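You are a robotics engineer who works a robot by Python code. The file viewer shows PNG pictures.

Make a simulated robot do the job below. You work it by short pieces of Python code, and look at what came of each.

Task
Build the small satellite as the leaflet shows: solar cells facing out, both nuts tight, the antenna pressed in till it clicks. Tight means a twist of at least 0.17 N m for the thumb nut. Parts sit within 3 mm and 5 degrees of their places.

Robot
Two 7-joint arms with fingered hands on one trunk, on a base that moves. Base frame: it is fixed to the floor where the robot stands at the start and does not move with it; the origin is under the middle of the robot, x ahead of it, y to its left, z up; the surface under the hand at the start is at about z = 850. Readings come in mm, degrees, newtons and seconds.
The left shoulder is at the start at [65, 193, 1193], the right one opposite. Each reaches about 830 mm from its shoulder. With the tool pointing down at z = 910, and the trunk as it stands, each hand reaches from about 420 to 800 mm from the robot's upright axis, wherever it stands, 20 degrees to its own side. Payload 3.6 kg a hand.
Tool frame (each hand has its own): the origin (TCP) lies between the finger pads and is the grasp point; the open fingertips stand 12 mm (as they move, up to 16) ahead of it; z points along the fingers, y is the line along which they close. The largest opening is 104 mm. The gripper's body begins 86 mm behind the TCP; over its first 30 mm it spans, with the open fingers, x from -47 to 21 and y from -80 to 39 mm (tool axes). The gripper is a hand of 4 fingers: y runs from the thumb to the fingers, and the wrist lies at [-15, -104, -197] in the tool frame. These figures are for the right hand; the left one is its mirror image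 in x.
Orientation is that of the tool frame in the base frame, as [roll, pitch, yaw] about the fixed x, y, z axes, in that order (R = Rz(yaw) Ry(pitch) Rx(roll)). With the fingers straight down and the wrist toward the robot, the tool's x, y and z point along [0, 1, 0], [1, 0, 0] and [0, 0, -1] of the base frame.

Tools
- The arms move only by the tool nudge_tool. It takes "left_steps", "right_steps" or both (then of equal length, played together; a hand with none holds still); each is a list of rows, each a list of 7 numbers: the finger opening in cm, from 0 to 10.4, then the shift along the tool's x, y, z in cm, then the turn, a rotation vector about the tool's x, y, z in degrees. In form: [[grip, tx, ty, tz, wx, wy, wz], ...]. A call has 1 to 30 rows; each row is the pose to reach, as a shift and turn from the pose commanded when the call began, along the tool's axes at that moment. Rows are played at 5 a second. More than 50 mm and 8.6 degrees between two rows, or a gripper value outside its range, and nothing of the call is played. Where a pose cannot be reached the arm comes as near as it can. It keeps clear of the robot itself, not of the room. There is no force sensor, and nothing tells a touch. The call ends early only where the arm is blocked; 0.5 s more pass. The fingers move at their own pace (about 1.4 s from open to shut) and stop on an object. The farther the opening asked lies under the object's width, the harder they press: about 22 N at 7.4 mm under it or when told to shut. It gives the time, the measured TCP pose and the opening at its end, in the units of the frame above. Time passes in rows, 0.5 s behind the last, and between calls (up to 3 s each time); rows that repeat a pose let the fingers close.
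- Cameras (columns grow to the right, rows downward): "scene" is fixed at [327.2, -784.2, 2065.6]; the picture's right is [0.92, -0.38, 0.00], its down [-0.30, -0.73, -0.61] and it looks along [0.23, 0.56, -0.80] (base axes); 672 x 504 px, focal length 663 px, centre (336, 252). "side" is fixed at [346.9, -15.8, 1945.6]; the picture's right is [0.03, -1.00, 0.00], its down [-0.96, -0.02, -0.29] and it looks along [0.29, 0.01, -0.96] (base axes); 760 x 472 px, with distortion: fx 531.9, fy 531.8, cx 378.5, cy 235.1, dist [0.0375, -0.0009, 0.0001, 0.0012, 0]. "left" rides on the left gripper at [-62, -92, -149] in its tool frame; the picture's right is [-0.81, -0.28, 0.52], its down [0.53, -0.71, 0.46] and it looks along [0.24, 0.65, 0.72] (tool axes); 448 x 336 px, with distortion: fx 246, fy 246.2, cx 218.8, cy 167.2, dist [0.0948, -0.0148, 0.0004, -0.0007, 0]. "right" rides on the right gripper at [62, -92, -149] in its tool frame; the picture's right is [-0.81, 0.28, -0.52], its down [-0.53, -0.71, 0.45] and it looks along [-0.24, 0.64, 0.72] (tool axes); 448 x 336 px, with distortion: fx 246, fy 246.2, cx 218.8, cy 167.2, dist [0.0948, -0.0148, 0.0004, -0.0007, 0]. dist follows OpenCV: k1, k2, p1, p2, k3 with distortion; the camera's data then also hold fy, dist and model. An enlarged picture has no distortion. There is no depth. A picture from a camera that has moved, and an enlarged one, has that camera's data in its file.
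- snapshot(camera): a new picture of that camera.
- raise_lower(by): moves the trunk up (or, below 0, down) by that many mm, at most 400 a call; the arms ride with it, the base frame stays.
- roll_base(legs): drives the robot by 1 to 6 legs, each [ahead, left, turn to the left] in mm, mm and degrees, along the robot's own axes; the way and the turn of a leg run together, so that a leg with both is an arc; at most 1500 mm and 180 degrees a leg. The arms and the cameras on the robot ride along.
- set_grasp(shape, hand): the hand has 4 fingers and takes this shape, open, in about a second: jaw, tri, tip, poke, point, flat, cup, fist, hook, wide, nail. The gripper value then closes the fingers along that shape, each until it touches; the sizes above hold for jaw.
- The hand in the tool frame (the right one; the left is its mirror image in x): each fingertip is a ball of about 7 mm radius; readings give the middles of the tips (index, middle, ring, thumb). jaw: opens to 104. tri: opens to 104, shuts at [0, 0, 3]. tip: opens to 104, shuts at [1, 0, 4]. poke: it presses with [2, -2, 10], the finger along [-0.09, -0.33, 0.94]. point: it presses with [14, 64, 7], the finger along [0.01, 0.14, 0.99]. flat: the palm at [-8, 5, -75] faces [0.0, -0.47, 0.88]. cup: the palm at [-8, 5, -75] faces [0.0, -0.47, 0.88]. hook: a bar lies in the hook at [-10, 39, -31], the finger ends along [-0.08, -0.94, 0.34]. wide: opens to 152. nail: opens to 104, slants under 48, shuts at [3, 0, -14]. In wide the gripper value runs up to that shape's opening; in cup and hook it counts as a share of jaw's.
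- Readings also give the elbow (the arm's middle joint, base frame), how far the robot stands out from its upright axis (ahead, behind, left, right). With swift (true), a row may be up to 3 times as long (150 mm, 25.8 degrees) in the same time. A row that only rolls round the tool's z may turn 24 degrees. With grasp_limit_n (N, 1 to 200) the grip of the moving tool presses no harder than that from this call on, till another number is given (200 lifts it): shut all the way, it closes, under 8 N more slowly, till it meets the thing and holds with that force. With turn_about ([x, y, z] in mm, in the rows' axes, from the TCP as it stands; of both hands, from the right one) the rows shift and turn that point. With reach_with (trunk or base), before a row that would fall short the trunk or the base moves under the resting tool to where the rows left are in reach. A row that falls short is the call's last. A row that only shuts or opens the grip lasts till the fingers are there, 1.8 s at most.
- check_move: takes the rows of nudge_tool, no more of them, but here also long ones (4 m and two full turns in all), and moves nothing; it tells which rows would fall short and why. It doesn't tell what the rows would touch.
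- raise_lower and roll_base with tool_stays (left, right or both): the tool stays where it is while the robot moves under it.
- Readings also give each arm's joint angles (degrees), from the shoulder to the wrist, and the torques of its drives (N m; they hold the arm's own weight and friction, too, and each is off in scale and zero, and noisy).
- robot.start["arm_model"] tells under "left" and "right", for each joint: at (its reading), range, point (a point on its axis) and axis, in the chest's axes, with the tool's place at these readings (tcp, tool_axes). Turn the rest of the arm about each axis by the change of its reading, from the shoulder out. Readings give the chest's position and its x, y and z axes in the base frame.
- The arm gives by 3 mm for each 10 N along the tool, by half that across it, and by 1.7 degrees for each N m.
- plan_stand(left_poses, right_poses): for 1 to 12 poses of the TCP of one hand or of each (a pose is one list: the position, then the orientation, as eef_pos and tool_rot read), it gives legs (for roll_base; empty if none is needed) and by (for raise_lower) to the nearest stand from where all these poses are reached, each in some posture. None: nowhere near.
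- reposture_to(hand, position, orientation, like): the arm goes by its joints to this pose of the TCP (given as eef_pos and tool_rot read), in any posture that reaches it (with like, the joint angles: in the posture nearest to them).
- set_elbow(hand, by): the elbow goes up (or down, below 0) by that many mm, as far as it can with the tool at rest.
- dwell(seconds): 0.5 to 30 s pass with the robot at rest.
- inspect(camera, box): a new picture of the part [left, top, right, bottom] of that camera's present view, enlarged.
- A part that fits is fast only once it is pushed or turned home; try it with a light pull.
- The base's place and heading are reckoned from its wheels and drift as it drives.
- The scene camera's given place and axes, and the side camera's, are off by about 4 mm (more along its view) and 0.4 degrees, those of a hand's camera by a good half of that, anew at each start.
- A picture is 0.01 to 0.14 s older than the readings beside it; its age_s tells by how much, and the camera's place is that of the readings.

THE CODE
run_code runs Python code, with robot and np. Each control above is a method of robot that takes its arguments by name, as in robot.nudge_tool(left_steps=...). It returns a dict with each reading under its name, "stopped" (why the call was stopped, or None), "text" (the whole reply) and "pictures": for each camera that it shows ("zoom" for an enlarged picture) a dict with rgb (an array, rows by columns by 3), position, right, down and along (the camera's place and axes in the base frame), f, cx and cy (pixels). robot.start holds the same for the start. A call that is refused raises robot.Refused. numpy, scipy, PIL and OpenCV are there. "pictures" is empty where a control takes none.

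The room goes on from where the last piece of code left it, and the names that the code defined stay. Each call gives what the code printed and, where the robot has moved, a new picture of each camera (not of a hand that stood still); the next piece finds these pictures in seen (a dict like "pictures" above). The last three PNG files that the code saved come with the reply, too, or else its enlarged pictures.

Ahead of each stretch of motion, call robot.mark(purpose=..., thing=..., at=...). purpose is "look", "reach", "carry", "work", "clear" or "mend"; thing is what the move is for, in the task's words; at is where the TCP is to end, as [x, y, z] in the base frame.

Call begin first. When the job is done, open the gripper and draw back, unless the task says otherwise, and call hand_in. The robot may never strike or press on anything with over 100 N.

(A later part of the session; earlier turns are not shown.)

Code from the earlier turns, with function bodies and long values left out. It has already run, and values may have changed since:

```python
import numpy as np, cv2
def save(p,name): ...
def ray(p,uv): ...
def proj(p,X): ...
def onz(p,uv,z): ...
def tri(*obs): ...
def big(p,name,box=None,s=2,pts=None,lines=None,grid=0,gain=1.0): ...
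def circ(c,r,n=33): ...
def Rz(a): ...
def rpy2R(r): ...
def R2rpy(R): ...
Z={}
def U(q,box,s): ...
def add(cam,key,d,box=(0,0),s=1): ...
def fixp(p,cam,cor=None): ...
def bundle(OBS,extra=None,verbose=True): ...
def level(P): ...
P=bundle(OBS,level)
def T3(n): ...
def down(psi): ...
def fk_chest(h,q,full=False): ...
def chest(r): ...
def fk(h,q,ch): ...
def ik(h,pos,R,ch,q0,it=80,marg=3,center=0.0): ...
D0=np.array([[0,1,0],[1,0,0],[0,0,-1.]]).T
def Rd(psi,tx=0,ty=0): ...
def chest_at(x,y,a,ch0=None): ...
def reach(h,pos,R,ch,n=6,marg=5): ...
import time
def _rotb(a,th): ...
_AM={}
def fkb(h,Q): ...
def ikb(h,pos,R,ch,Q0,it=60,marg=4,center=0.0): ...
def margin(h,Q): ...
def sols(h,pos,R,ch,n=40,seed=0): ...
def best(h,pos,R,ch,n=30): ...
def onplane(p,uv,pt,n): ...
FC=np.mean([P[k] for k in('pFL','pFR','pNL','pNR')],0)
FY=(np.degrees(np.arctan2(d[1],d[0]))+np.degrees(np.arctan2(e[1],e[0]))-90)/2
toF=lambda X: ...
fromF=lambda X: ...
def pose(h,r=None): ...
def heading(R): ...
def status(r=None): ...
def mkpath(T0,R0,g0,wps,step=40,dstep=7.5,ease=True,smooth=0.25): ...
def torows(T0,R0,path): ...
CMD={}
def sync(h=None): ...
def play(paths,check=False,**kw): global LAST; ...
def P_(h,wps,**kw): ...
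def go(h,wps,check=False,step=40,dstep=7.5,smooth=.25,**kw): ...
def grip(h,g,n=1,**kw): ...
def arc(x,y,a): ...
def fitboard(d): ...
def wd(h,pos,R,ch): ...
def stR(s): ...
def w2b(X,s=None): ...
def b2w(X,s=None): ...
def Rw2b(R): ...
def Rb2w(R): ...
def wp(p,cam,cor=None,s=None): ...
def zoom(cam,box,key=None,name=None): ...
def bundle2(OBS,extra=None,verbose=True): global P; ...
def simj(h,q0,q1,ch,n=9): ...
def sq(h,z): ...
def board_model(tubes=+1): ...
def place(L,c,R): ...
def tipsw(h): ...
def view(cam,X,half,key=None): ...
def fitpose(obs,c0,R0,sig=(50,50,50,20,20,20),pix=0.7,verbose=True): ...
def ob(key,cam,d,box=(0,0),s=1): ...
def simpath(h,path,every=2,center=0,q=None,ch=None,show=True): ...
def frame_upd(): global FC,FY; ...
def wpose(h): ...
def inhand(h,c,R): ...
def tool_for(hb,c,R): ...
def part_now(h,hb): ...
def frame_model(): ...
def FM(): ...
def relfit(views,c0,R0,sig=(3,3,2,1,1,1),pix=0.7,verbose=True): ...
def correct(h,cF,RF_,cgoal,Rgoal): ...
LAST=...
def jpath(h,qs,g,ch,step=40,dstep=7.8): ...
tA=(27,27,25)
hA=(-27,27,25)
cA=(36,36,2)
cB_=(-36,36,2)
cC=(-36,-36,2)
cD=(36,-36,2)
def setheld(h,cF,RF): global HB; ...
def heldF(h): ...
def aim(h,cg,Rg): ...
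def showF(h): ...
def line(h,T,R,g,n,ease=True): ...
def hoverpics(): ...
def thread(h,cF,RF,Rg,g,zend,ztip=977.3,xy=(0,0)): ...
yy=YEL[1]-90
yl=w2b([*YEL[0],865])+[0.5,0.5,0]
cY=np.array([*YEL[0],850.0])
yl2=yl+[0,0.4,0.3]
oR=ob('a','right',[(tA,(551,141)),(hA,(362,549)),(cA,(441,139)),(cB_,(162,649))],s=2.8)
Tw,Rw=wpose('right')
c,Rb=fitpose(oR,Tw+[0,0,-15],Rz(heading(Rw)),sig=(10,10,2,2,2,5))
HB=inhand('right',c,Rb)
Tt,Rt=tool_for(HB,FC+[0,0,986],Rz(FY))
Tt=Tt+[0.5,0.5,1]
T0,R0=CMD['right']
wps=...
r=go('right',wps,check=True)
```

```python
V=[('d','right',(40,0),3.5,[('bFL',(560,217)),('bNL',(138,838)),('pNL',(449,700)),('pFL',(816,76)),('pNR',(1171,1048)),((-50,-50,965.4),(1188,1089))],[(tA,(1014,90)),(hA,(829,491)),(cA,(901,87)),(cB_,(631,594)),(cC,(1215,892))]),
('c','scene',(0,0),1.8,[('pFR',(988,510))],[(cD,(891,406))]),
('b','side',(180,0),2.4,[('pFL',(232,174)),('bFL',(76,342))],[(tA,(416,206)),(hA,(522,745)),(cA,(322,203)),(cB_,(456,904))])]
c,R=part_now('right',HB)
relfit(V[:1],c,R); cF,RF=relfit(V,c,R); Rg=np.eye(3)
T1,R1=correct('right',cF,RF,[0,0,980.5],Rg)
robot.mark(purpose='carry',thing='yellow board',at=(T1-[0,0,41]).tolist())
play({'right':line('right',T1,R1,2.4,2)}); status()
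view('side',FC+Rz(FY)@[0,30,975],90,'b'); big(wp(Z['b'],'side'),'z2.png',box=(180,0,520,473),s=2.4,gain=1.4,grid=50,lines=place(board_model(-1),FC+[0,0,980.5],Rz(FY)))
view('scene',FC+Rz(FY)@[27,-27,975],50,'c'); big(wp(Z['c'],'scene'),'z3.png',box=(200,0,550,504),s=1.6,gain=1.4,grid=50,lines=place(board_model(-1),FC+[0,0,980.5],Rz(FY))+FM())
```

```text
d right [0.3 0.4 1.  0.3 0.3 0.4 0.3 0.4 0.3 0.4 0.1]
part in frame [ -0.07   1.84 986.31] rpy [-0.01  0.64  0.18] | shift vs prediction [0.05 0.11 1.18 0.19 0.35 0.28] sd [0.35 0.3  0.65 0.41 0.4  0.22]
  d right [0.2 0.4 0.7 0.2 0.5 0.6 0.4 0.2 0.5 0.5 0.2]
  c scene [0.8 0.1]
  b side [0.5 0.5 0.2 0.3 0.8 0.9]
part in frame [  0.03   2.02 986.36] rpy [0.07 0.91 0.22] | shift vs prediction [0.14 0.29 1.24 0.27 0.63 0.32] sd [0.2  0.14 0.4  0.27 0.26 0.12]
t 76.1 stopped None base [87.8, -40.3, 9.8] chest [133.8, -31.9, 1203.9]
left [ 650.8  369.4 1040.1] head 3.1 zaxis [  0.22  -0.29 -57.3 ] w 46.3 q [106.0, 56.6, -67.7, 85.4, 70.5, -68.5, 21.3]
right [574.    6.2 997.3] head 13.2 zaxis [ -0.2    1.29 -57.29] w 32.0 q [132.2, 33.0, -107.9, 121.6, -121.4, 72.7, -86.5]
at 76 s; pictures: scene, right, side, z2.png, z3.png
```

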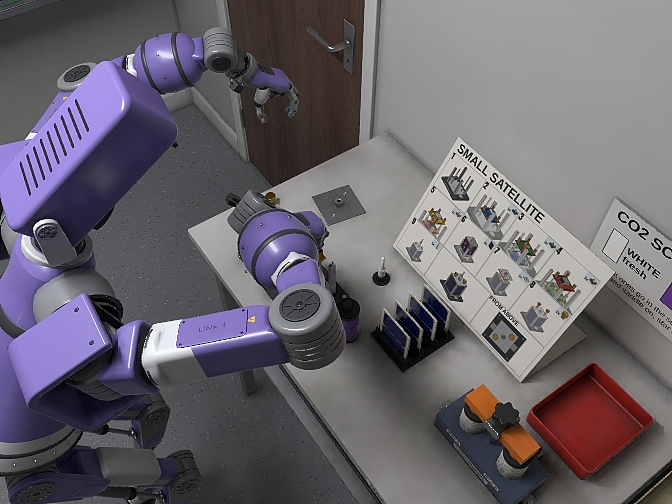

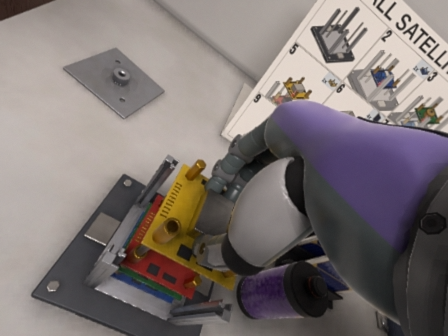

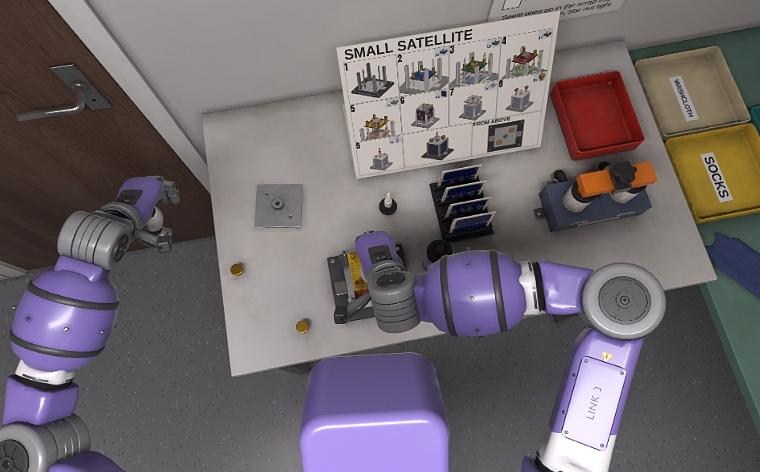

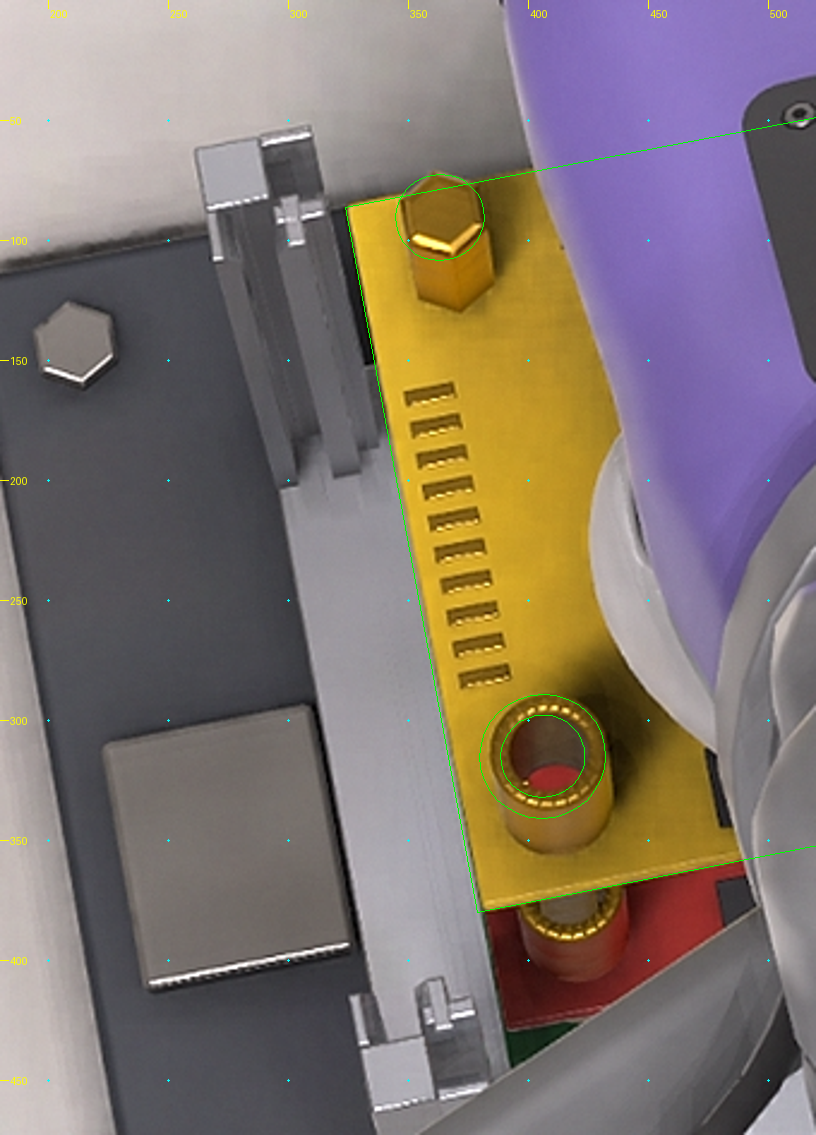

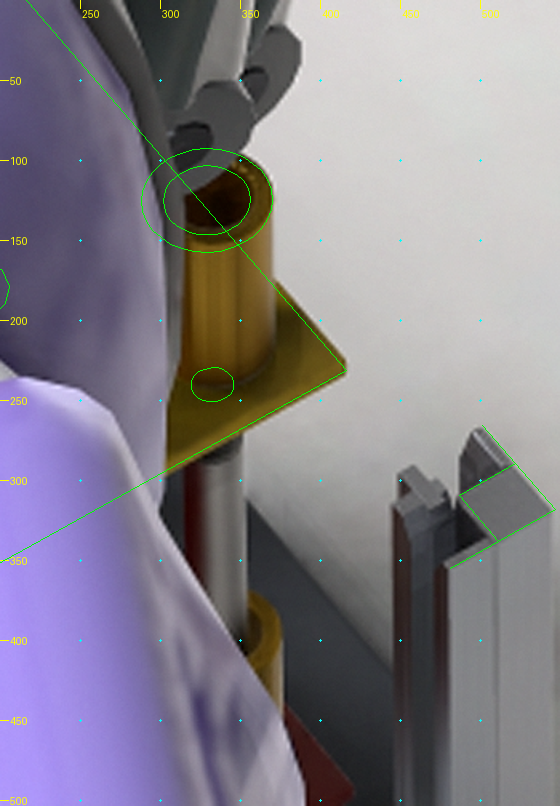

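```python
T1,R1=CMD['right']; T1=T1+[0,0.2,0]
play({'right':[(T1-[0,0,z],R1,2.4) for z in (2,4.5,7.5,11,15,20)]}); print(CMD['right'][0]-pose('right')[0],LAST['right_grip_width'])
if (pose('right')[0]-CMD['right'][0])[2]<1.5 and abs(LAST['right_grip_width']-32)<.8:
    play({'right':[(T1-[0,0,z],R1,2.4) for z in (25,32,37,40)]}); print(CMD['right'][0]-pose('right')[0],LAST['right_grip_width'])
z=980.5-(T1[2]-CMD['right'][0][2]); print(z)
view('side',FC+Rz(FY)@[0,30,955],90,'b'); big(wp(Z['b'],'side'),'z2.png',box=(180,0,520,473),s=2,gain=1.4,grid=50,lines=place(board_model(-1),FC+[0,0,z],Rz(FY)))
view('right',FC+[0,0,945],100,'a'); big(wp(Z['a'],'right'),'z1.png',s=2.4,gain=1.3,grid=50)
```

```text
[-0.34 -0.77  2.54] 32.0
[ 0.86  0.83 -0.26] 31.9
940.5
at 79 s; pictures: scene, right, side, z2.png, z1.png
```

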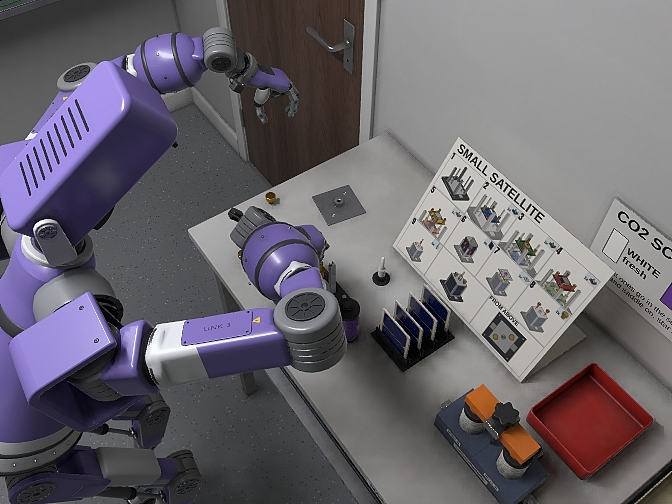

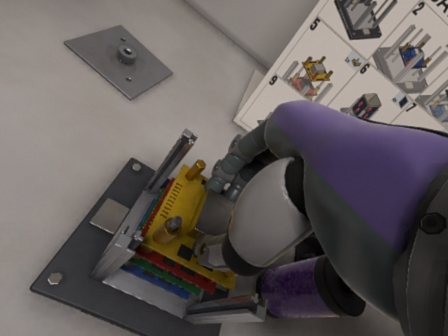

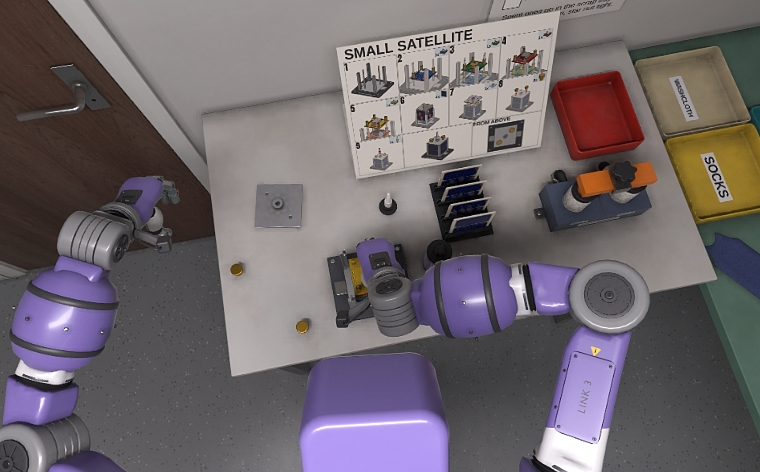

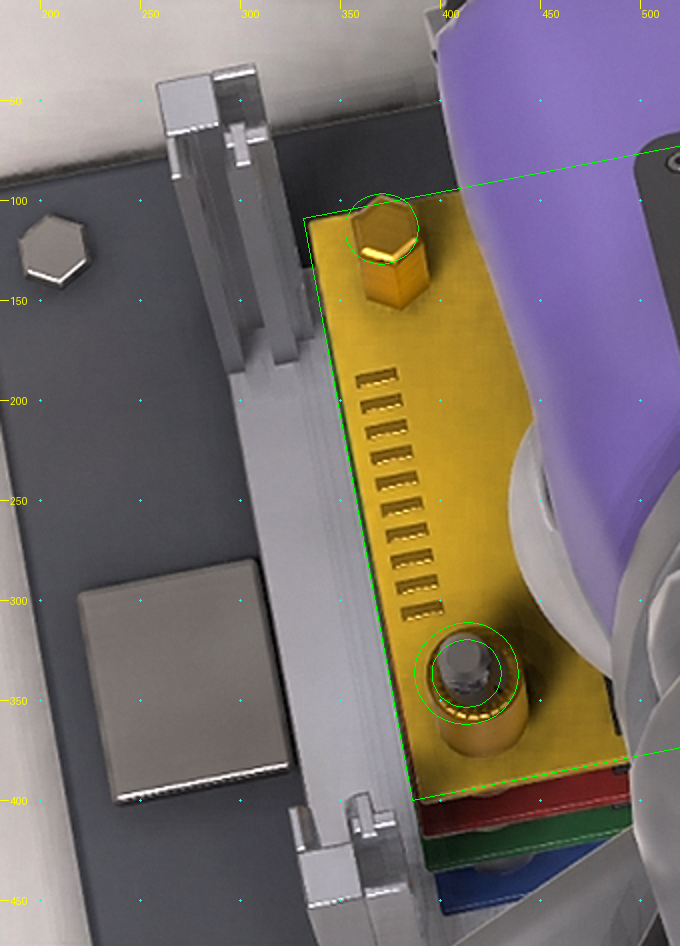

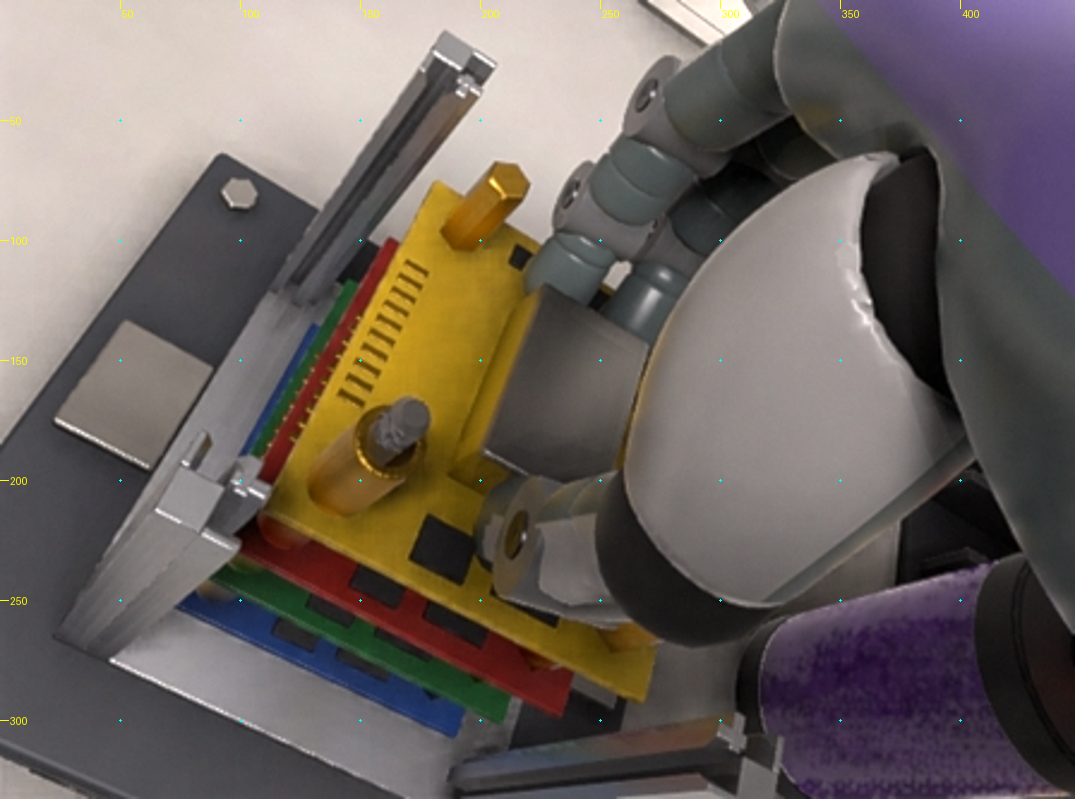

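```python
PAN=[(P['P%dL'%i]+P['P%dR'%i])/2 for i in (1,2,3,4)]; print(np.array(PAN),[np.degrees(np.arctan2(*(P['P%dL'%i]-P['P%dR'%i])[1::-1]))-90 for i in (1,2,3,4)],[np.linalg.norm(P['P%dL'%i]-P['P%dR'%i]) for i in (1,2,3,4)])
def bestb(h,pos,R,ch,sgn,n=24):
    lo,hi=_AM[h][5]; rg=np.random.default_rng(1)
    Q0=np.c_[rg.uniform(60,160,n),rg.uniform(0,70,n),rg.uniform(-140,-30,n),rg.uniform(50,130,n),-sgn*rg.uniform(30,140,n),sgn*rg.uniform(40,110,n),rg.uniform(-170,170,n)]
    Q,en=ikb(h,pos,R,ch,Q0,it=55,marg=1,center=8); Q=Q[(en<.5)&(Q[:,5]*sgn>0)&(Q[:,1]<90)&(Q[:,2]<20)]
    if not len(Q): return -1,None
    i=margin(h,Q).argmax(); return int(margin(h,Q[i])),Q[i]
fr=lambda u,v,z:FC+Rz(FY)@[u,v,z]
TL_={'p3':(PAN[2]+[0,0,-7],13),'p4':(PAN[3]+[0,0,-7],13),'p4h':(PAN[3]+[-20,0,60],13),'farH':(fr(45.7,0,1062),-167),'farL':(fr(45.7,0,962),-167),'rtH':(fr(0,-45.7,1062),103),'rtL':(fr(0,-45.7,962),103),'lid':([742,214,865],2),'N2':([478,141,872],-50),'A+':(fr(27,-27,992),60),'A-':(fr(27,-27,992),-120),'B+':(fr(-27,27,992),60),'B-':(fr(-27,27,992),-120)}
t=time.time()
for st in [(150,-100,10),(180,-130,10),(200,-150,10),(200,-110,0),(170,-150,0),(160,-200,10),(200,-200,15)]:
    c=chest_at(*st); print(st,int(432-(st[0]*.975+st[1]*.2215)),{n:bestb('left',p,Rd(s),c,-1)[0] for n,(p,s) in TL_.items()},'R far',bestb('right',fr(45.7,0,1062),Rd(-167),c,1)[0],bestb('right',fr(45.7,0,1062),Rd(-120),c,1)[0])
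print(time.time()-t)
```

```text
[[ 693.23 -198.15  953.15]
 [ 723.87 -191.1   953.26]
 [ 758.93 -183.41  953.28]
 [ 794.19 -175.76  953.09]] [np.float64(12.658843399130404), np.float64(12.47991471200936), np.float64(12.370862505770262), np.float64(12.462067539246902)] [np.float64(83.74268962530574), np.float64(83.8284416053084), np.float64(83.58468194003348), np.float64(83.85195773981086)]
(150, -100, 10) 307 {'p3': 7, 'p4': 2, 'p4h': 7, 'farH': 1, 'farL': 6, 'rtH': 4, 'rtL': 1, 'lid': 61, 'N2': 12, 'A+': 16, 'A-': 27, 'B+': 15, 'B-': 31} R far 1 1
(180, -130, 10) 285 {'p3': 17, 'p4': 14, 'p4h': 17, 'farH': 2, 'farL': 9, 'rtH': 1, 'rtL': 1, 'lid': 55, 'N2': 10, 'A+': 15, 'A-': 29, 'B+': 11, 'B-': 32} R far 3 1
(200, -150, 10) 270 {'p3': 22, 'p4': 20, 'p4h': 22, 'farH': 3, 'farL': 10, 'rtH': 1, 'rtL': 1, 'lid': 52, 'N2': -1, 'A+': 15, 'A-': 29, 'B+': 5, 'B-': 31} R far 5 -1
(200, -110, 0) 261 {'p3': 28, 'p4': 28, 'p4h': 29, 'farH': 7, 'farL': 14, 'rtH': 1, 'rtL': 5, 'lid': 40, 'N2': -1, 'A+': 13, 'A-': 35, 'B+': 2, 'B-': 22} R far 1 -1
(170, -150, 0) 299 {'p3': 33, 'p4': 32, 'p4h': 32, 'farH': 3, 'farL': 10, 'rtH': 1, 'rtL': 1, 'lid': 52, 'N2': -1, 'A+': 12, 'A-': 30, 'B+': 4, 'B-': 30} R far -1 -1
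(160, -200, 10) 320 {'p3': 27, 'p4': 24, 'p4h': 27, 'farH': 1, 'farL': 5, 'rtH': 6, 'rtL': 1, 'lid': 69, 'N2': 23, 'A+': 14, 'A-': 23, 'B+': 10, 'B-': 25} R far -1 -1
(200, -200, 15) 281 {'p3': 24, 'p4': 22, 'p4h': 24, 'farH': 1, 'farL': 7, 'rtH': 3, 'rtL': 1, 'lid': 63, 'N2': 19, 'A+': 15, 'A-': 25, 'B+': 6, 'B-': 27} R far 1 -1
14.198987007141113
at 79 s; pictures: none, as the robot has not moved
```

```python
def pz(X,R): return w2b(X).tolist()+R2rpy(R).tolist()
for nm,ps in [('far',[pz(fr(45.7,0,1062),Rd(193)),pz(fr(45.7,0,962),Rd(193)),pz(PAN[2]-[0,0,8],Rd(13))]),('right',[pz(fr(0,-45.7,1062),Rd(103)),pz(fr(0,-45.7,962),Rd(103)),pz(PAN[2]-[0,0,8],Rd(13))]),('P1rev',[pz(PAN[0]-[0,0,8],Rd(193)),pz(PAN[0]+[0,0,60],Rd(193)),pz(fr(45.7,0,1062),Rd(13))])]:
    print(nm,'R:',robot.plan_stand(right_poses=ps)['text'].replace('\n',' '),' L:',robot.plan_stand(left_poses=ps)['text'].replace('\n',' '))
t=time.time()
for st in [(88,-40,10),(150,-20,10),(180,0,15),(150,0,25),(200,-30,20)]:
    c=chest_at(*st)
    print(st,int(432-(st[0]*.975+st[1]*.2215)),{ty:(bestb('right',fr(45.7,0,1062),Rd(193,ty=ty),c,-1)[0],bestb('right',fr(45.7,0,962),Rd(193,ty=ty),c,-1)[0],bestb('right',PAN[3]-[0,0,8],Rd(13,ty=ty),c,-1)[0]) for ty in (-45,-30,-15,0,15)},'rt',bestb('right',fr(0,-45.7,1062),Rd(103),c,-1)[0])
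print(time.time()-t,Rd(193,ty=-30)[:,2])
```

```text
far R: legs: [[150.0, 0.0, 0.0]] by: 0.0  L: legs: [[75.0, -75.0, 0.0], [0.0, 0.0, -15.0]] by: 0.0
right R: legs: [] by: 0.0  L: legs: [[75.0, -150.0, 0.0]] by: -100.0
P1rev R: legs: [[150.0, 0.0, 0.0]] by: 0.0  L: legs: [[150.0, -300.0, 0.0]] by: -100.0
(88, -40, 10) 355 {-45: (1, 1, 33), -30: (1, 2, 41), -15: (1, 1, 51), 0: (-1, 1, 60), 15: (-1, -1, 66)} rt 39
(150, -20, 10) 290 {-45: (6, 10, 25), -30: (5, 11, 35), -15: (3, 10, 46), 0: (1, 6, 49), 15: (1, 1, 54)} rt 32
(180, 0, 15) 256 {-45: (11, 15, 21), -30: (10, 16, 32), -15: (7, 14, 34), 0: (4, 11, 38), 15: (1, 7, 43)} rt 21
(150, 0, 25) 285 {-45: (11, 16, 23), -30: (9, 16, 33), -15: (6, 14, 35), 0: (3, 10, 39), 15: (1, 7, 45)} rt 21
(200, -30, 20) 243 {-45: (17, 21, 15), -30: (15, 21, 26), -15: (11, 18, 26), 0: (7, 14, 29), 15: (2, 9, 34)} rt 14
9.428385257720947 [-0.11  0.49 -0.87]
at 79 s; pictures: scene, side
```

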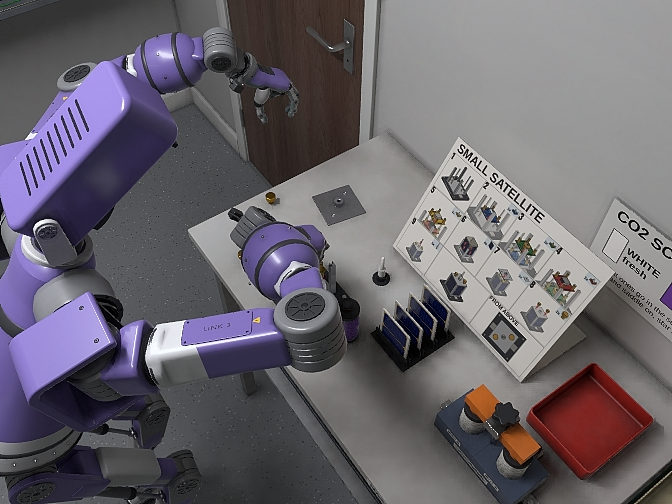

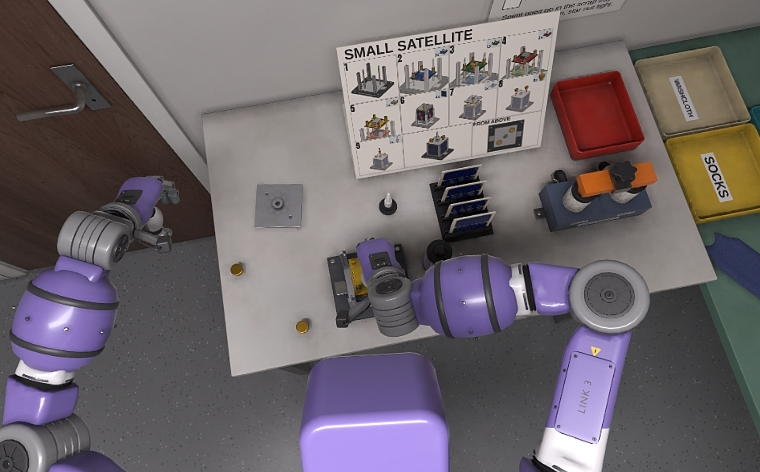

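```python
T,R=CMD['right']; YP=12.5; UP=Rz(YP)[:,0]
LEAN=[-2.1,2.1,2.1,2.1]
PG=[w2b(PAN[i]+UP*LEAN[i]+[0,0,-7]) for i in range(4)]
robot.mark(purpose='clear',thing='yellow board',at=(T+[0,0,50]).tolist())
grip('right',4.4,n=1)
wps=[(T+[0,0,52],R,4.4,24),([650,-130,1015],Rd(YP),1.8),(PG[0]+[0,0,55],Rd(YP),1.8),(PG[0]+[0,0,26],Rd(YP),1.8,20)]
robot.mark(purpose='reach',thing='solar panel',at=PG[0].tolist())
go('right',wps); status(); print(LAST['right_fingertips'])
def panel_model(H=99):
    # origin: middle of the bottom edge; x = normal (cells face -x), y along the edge
    return [np.array([[s,42,0],[s,42,H],[s,-42,H],[s,-42,0],[s,42,0]],float) for s in(-1.5,1.5)]
L=sum([place(panel_model(),PAN[i]-[0,0,99],Rz(YP)) for i in range(4)],[])
view('right',PAN[0]+[0,0,-25],110,'a'); big(wp(Z['a'],'right'),'z1.png',s=2.8,lines=L,pts=tipsw('right'),gain=1.2,grid=50)
L=FM()+place(board_model(-1),FC+[0,0,939.6],Rz(FY))
view('side',FC+[0,0,935],110,'b'); big(wp(Z['b'],'side'),'z2.png',box=(120,0,640,473),s=1.8,lines=L,gain=1.3,grid=50)
```

```text
t 83.1 stopped None base [87.8, -40.3, 9.8] chest [132.7, -32.3, 1204.2]
left [ 650.8  369.4 1040.2] head 3.1 zaxis [  0.22  -0.29 -57.3 ] w 46.3 q [105.8, 56.6, -67.8, 85.4, 70.5, -68.4, 21.3]
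right [ 689.9 -195.9  972.5] head 12.7 zaxis [  0.1    0.02 -57.3 ] w 17.1 q [131.1, 60.3, -114.7, 106.0, -115.8, 51.4, -125.8]
[[8.3, 16.2, 4.0], [-9.0, 16.4, 3.1], [-24.7, -6.8, -55.9], [-0.6, -16.5, 2.7]]
at 83 s; pictures: scene, right, side, z1.png, z2.png
```

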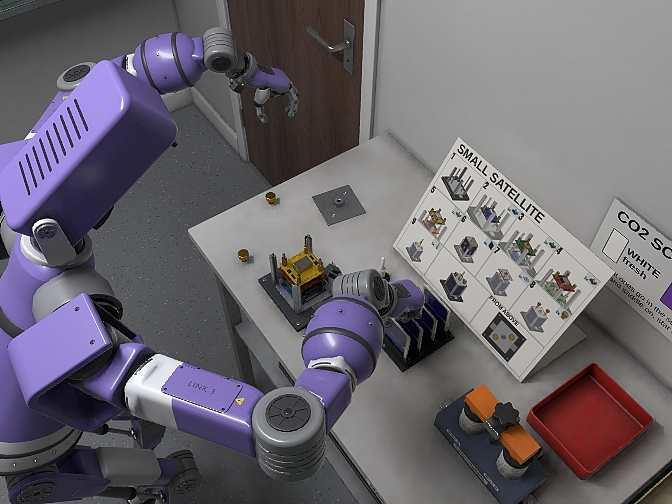

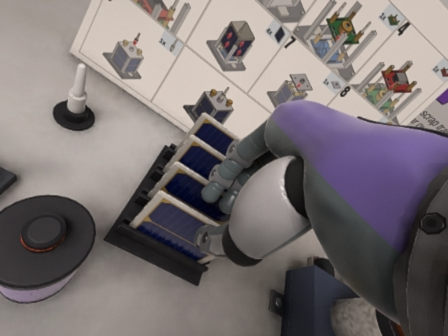

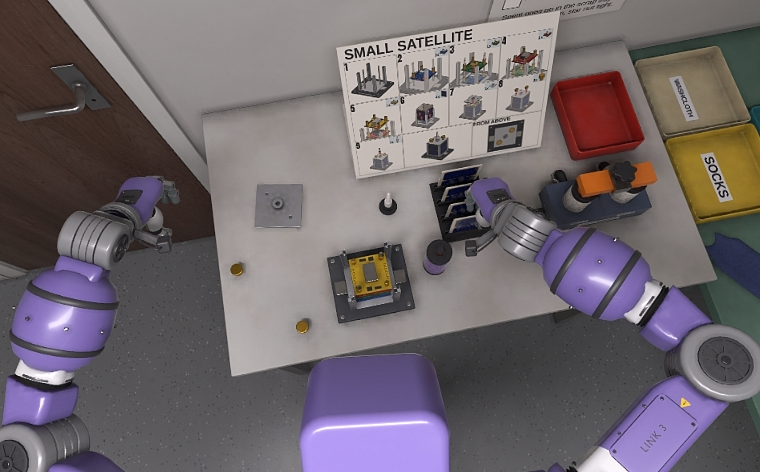

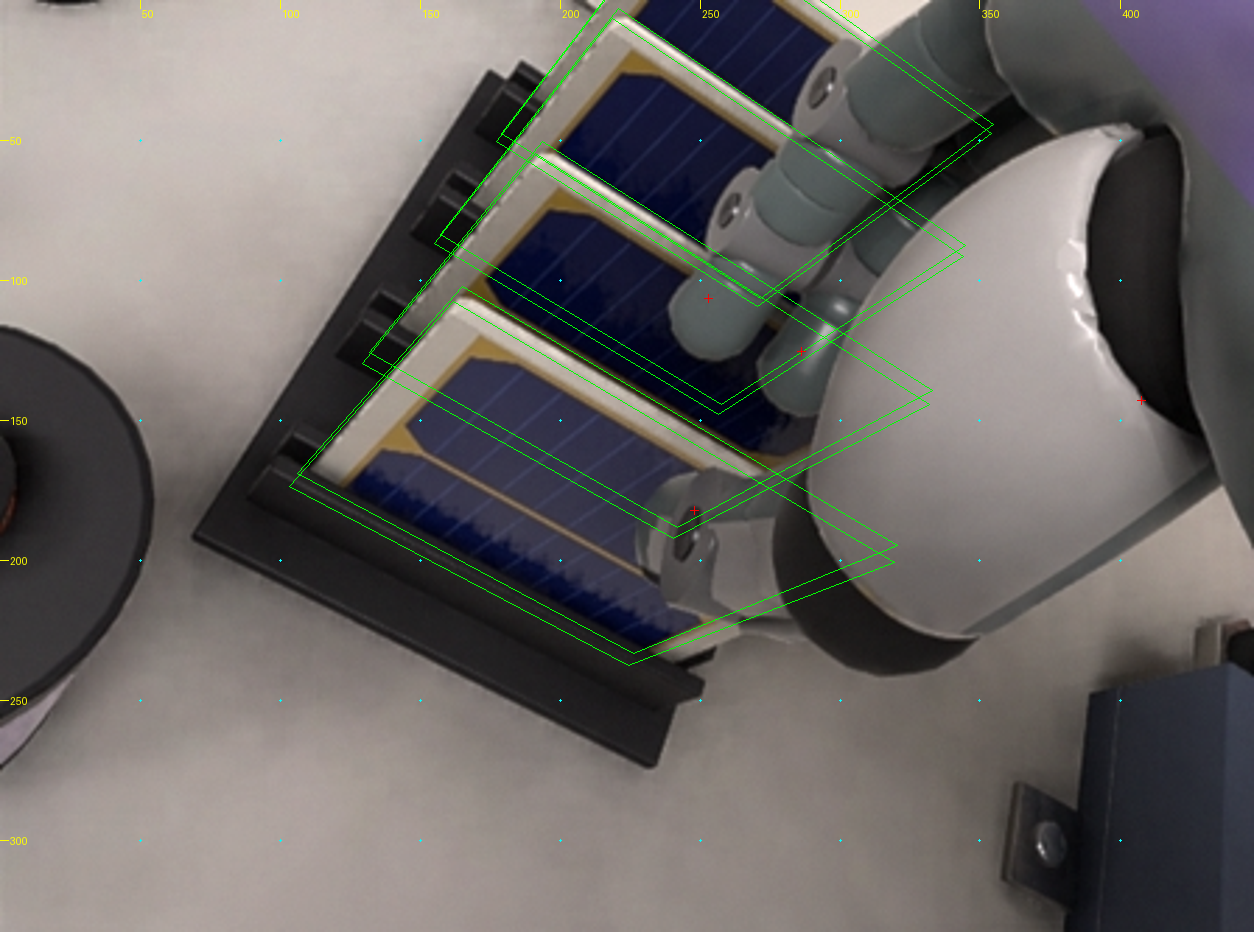

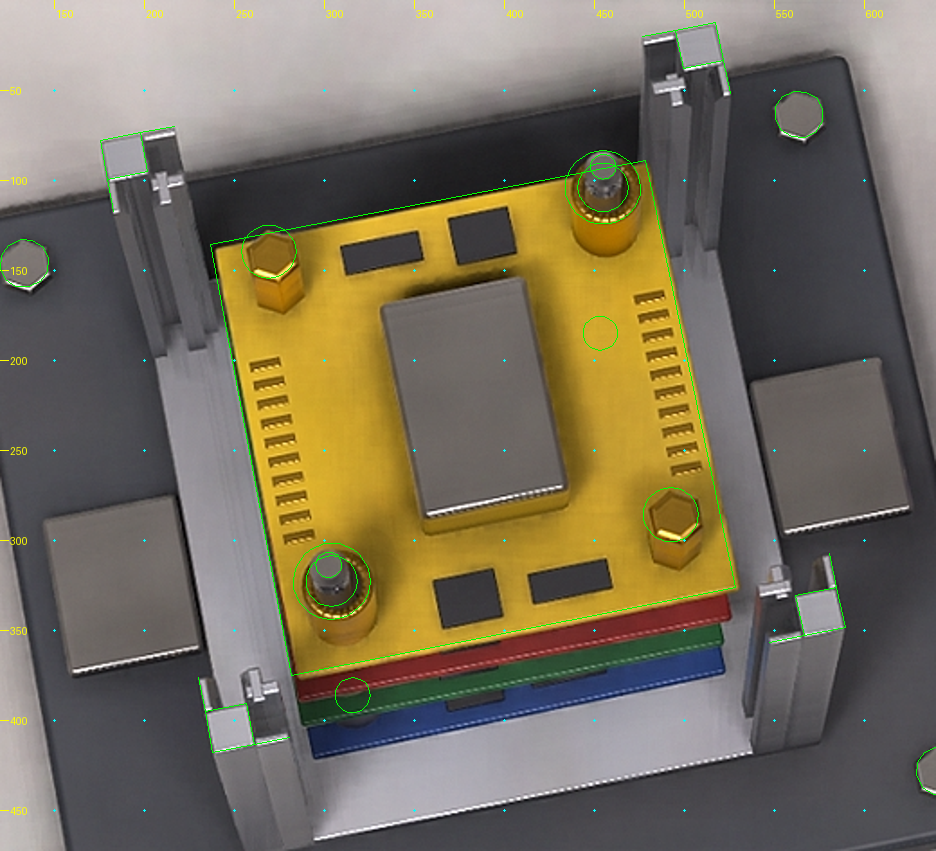

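```python
go('right',[(PG[0]+[0,0,12],Rd(YP),1.8,14),(PG[0],Rd(YP),1.8,10)])
grip('right',0.0,n=2,grasp_limit_n=12); print(LAST['right_grip_width'],LAST['right_fingertips'])
Tn=w2b(fr(-45.7,0,965.4+12+92)); 
wps=[(PG[0]+[0,0,25],Rd(YP),0,12),(PG[0]+[-6,-1,122],Rd(YP),0,32),(PG[0]*.5+Tn*.5+[0,0,75],Rd(YP),0),(Tn+[2,-14,10],Rd(FY),0),(Tn,Rd(FY),0,15)]
r=go('right',wps,check=True)
if 'every row' in r['text'] and 0<LAST['right_grip_width']+1<7:
    robot.mark(purpose='carry',thing='solar panel',at=Tn.tolist())
    go('right',wps); status()
    zoom('right',[40,150,260,336],'d'); big(wp(Z['d'],'right'),'z1.png',box=(40,0,420,333),s=3.5,gain=1.2,grid=50)
    view('side',fr(-45,0,1010),110,'b'); big(wp(Z['b'],'side'),'z2.png',box=(120,0,640,473),s=2,gain=1.3,grid=50)
    view('scene',fr(-45,0,1010),110,'c'); big(wp(Z['c'],'scene'),'z3.png',s=1.8,gain=1.4,grid=50)
```

```text
0.1 [[9.5, 4.0, 3.9], [-8.6, 4.1, 3.7], [-25.3, -7.0, -62.9], [0.0, -10.8, 3.3]]
14 rows: every row is in reach
right fingertips at the last pose, as now bent (base frame): [[530.0, 7.0, 1066.0], [534.0, -9.0, 1067.0], [527.0, -28.0, 1132.0], [519.0, -5.0, 1067.0]]
t 89.0 stopped None base [87.8, -40.3, 9.7] chest [134.0, -31.7, 1202.9]
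left [ 650.9  369.3 1040.1] head 3.1 zaxis [  0.22  -0.29 -57.3 ] w 46.3 q [107.2, 56.8, -69.3, 85.5, 71.1, -68.0, 21.6]
right [ 528.9   -3.3 1068.9] head 12.7 zaxis [  0.12  -0.08 -57.3 ] w 0.1 q [145.2, 33.5, -104.9, 129.2, -107.7, 77.8, -84.2]
at 89 s; pictures: scene, right, side, z1.png, z2.png, z3.png
```

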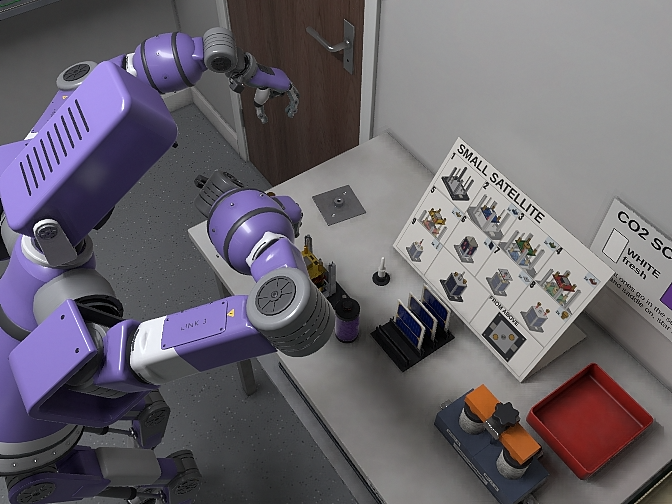

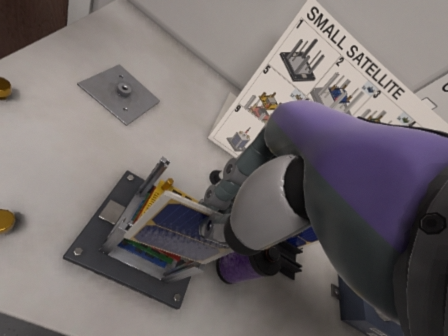

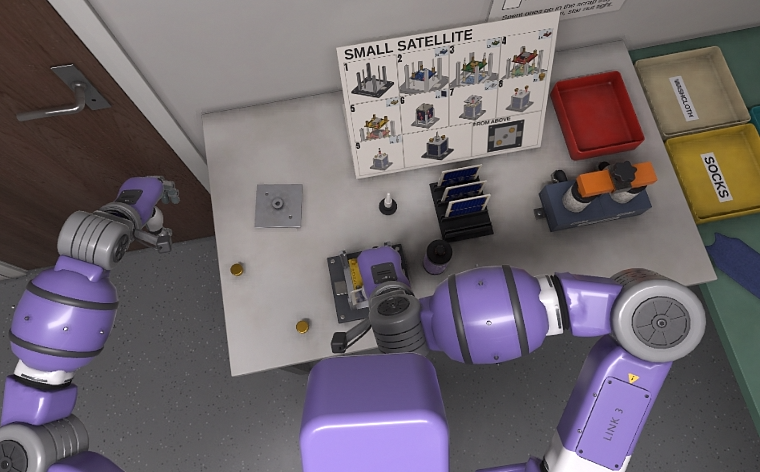

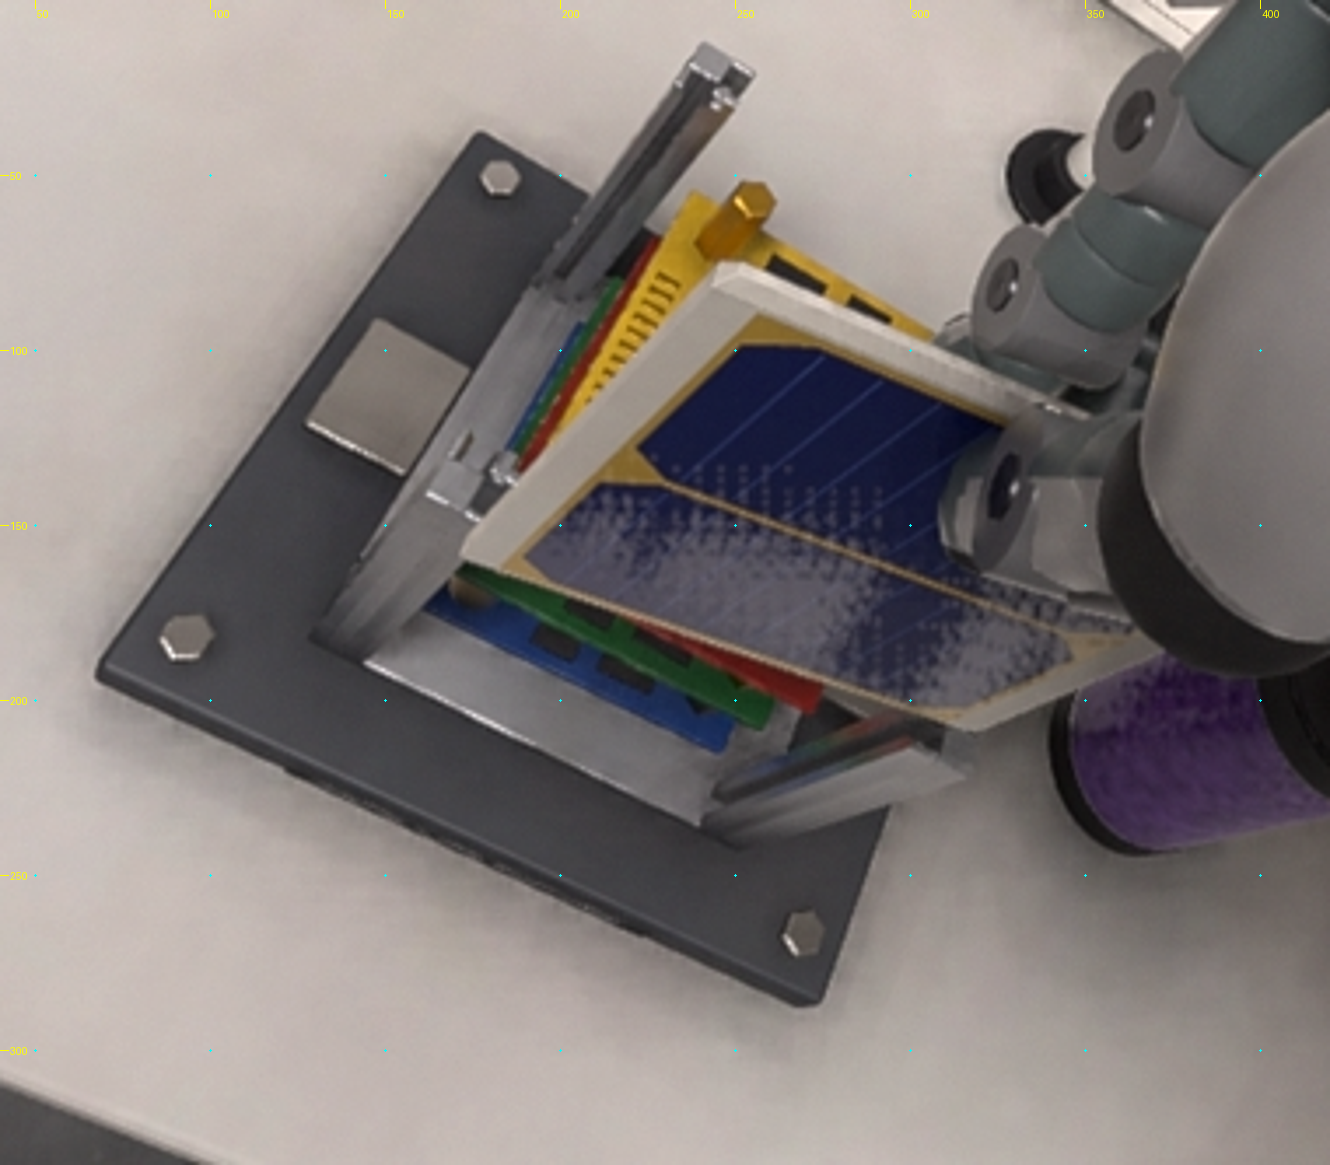

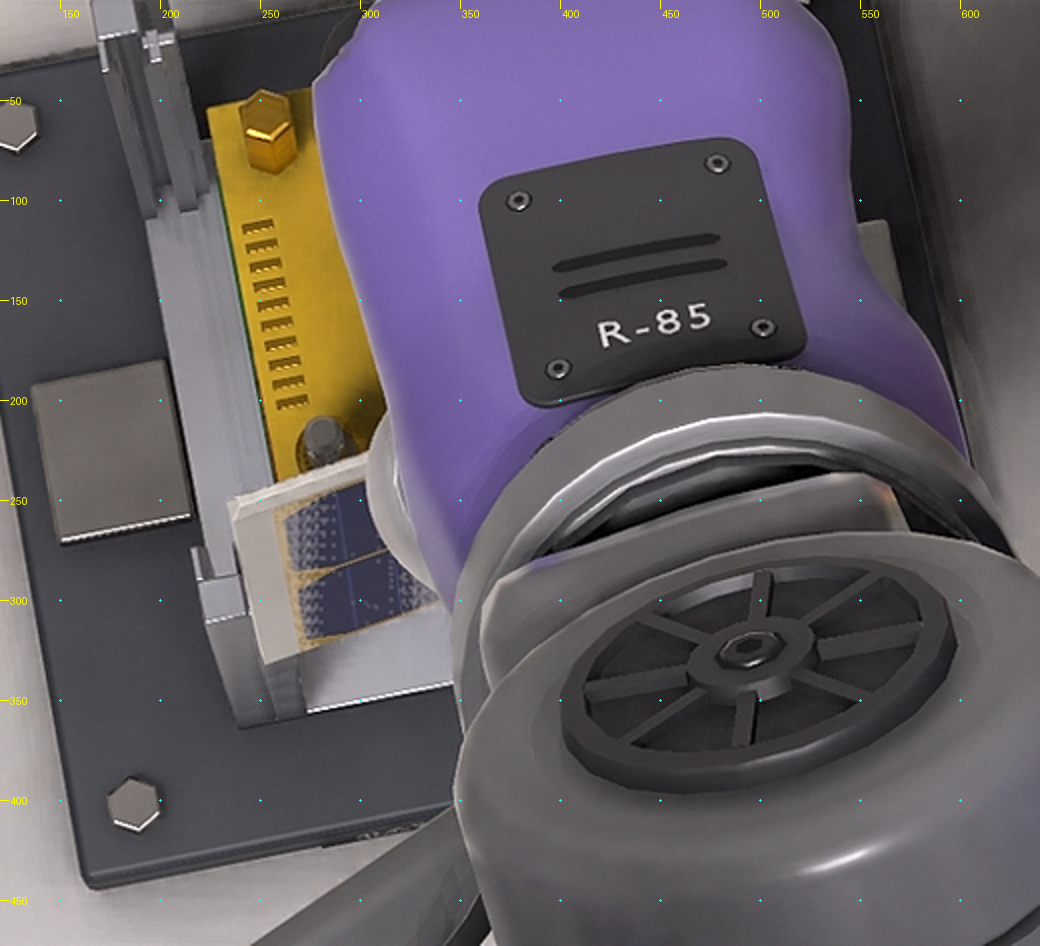

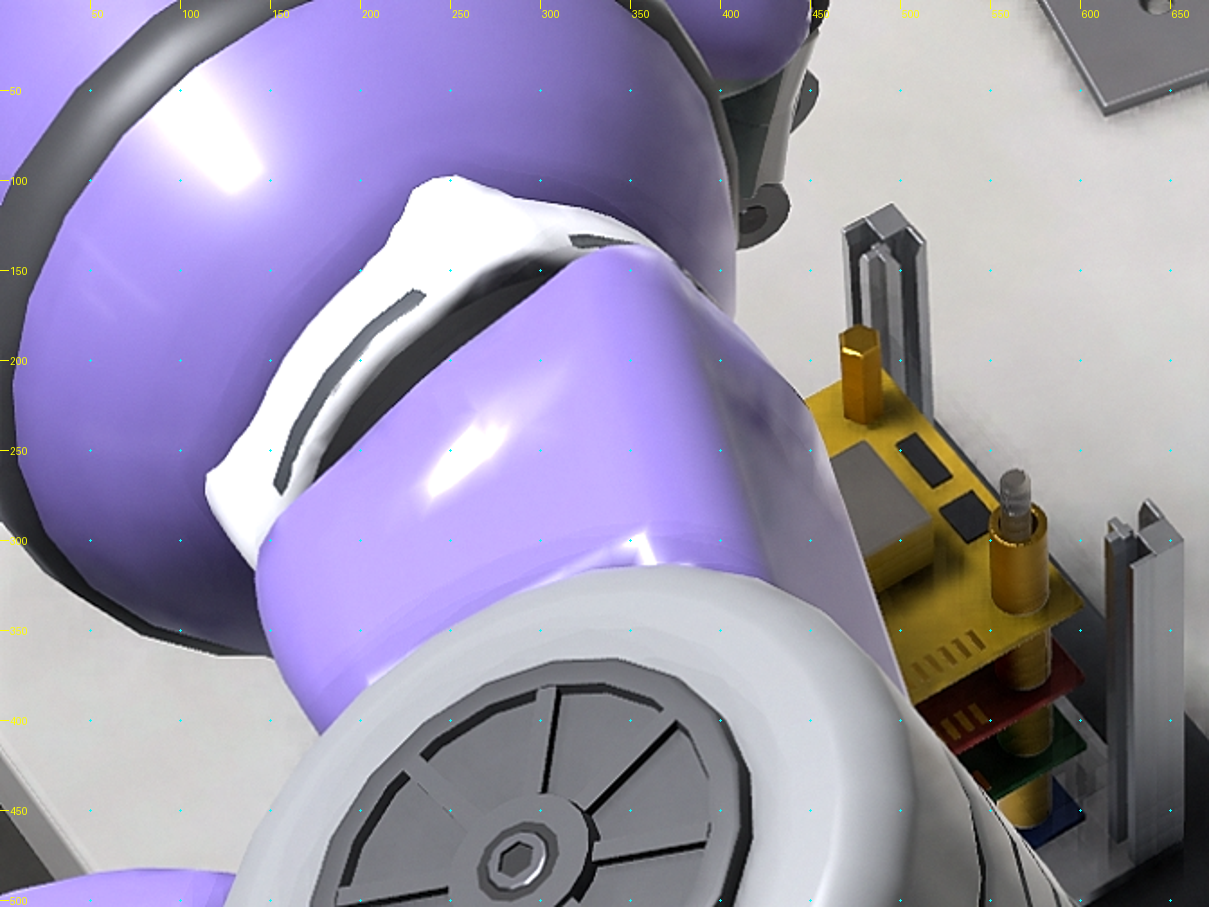

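```python
zoom('right',[112,180,242,280],'e'); big(wp(Z['e'],'right'),'z1.png',s=3,gain=1.2,grid=50)
view('side',fr(-50,30,1010),45,'f'); big(wp(Z['f'],'side'),'z2.png',box=(200,0,600,473),s=2,gain=1.3,grid=50)
view('scene',PAN[1]+[0,0,-45],75,'g'); big(wp(Z['g'],'scene'),'z3.png',box=(130,0,550,504),s=2.2,gain=1.4,grid=50)
```

```text
at 89 s; pictures: z1.png, z2.png, z3.png
```

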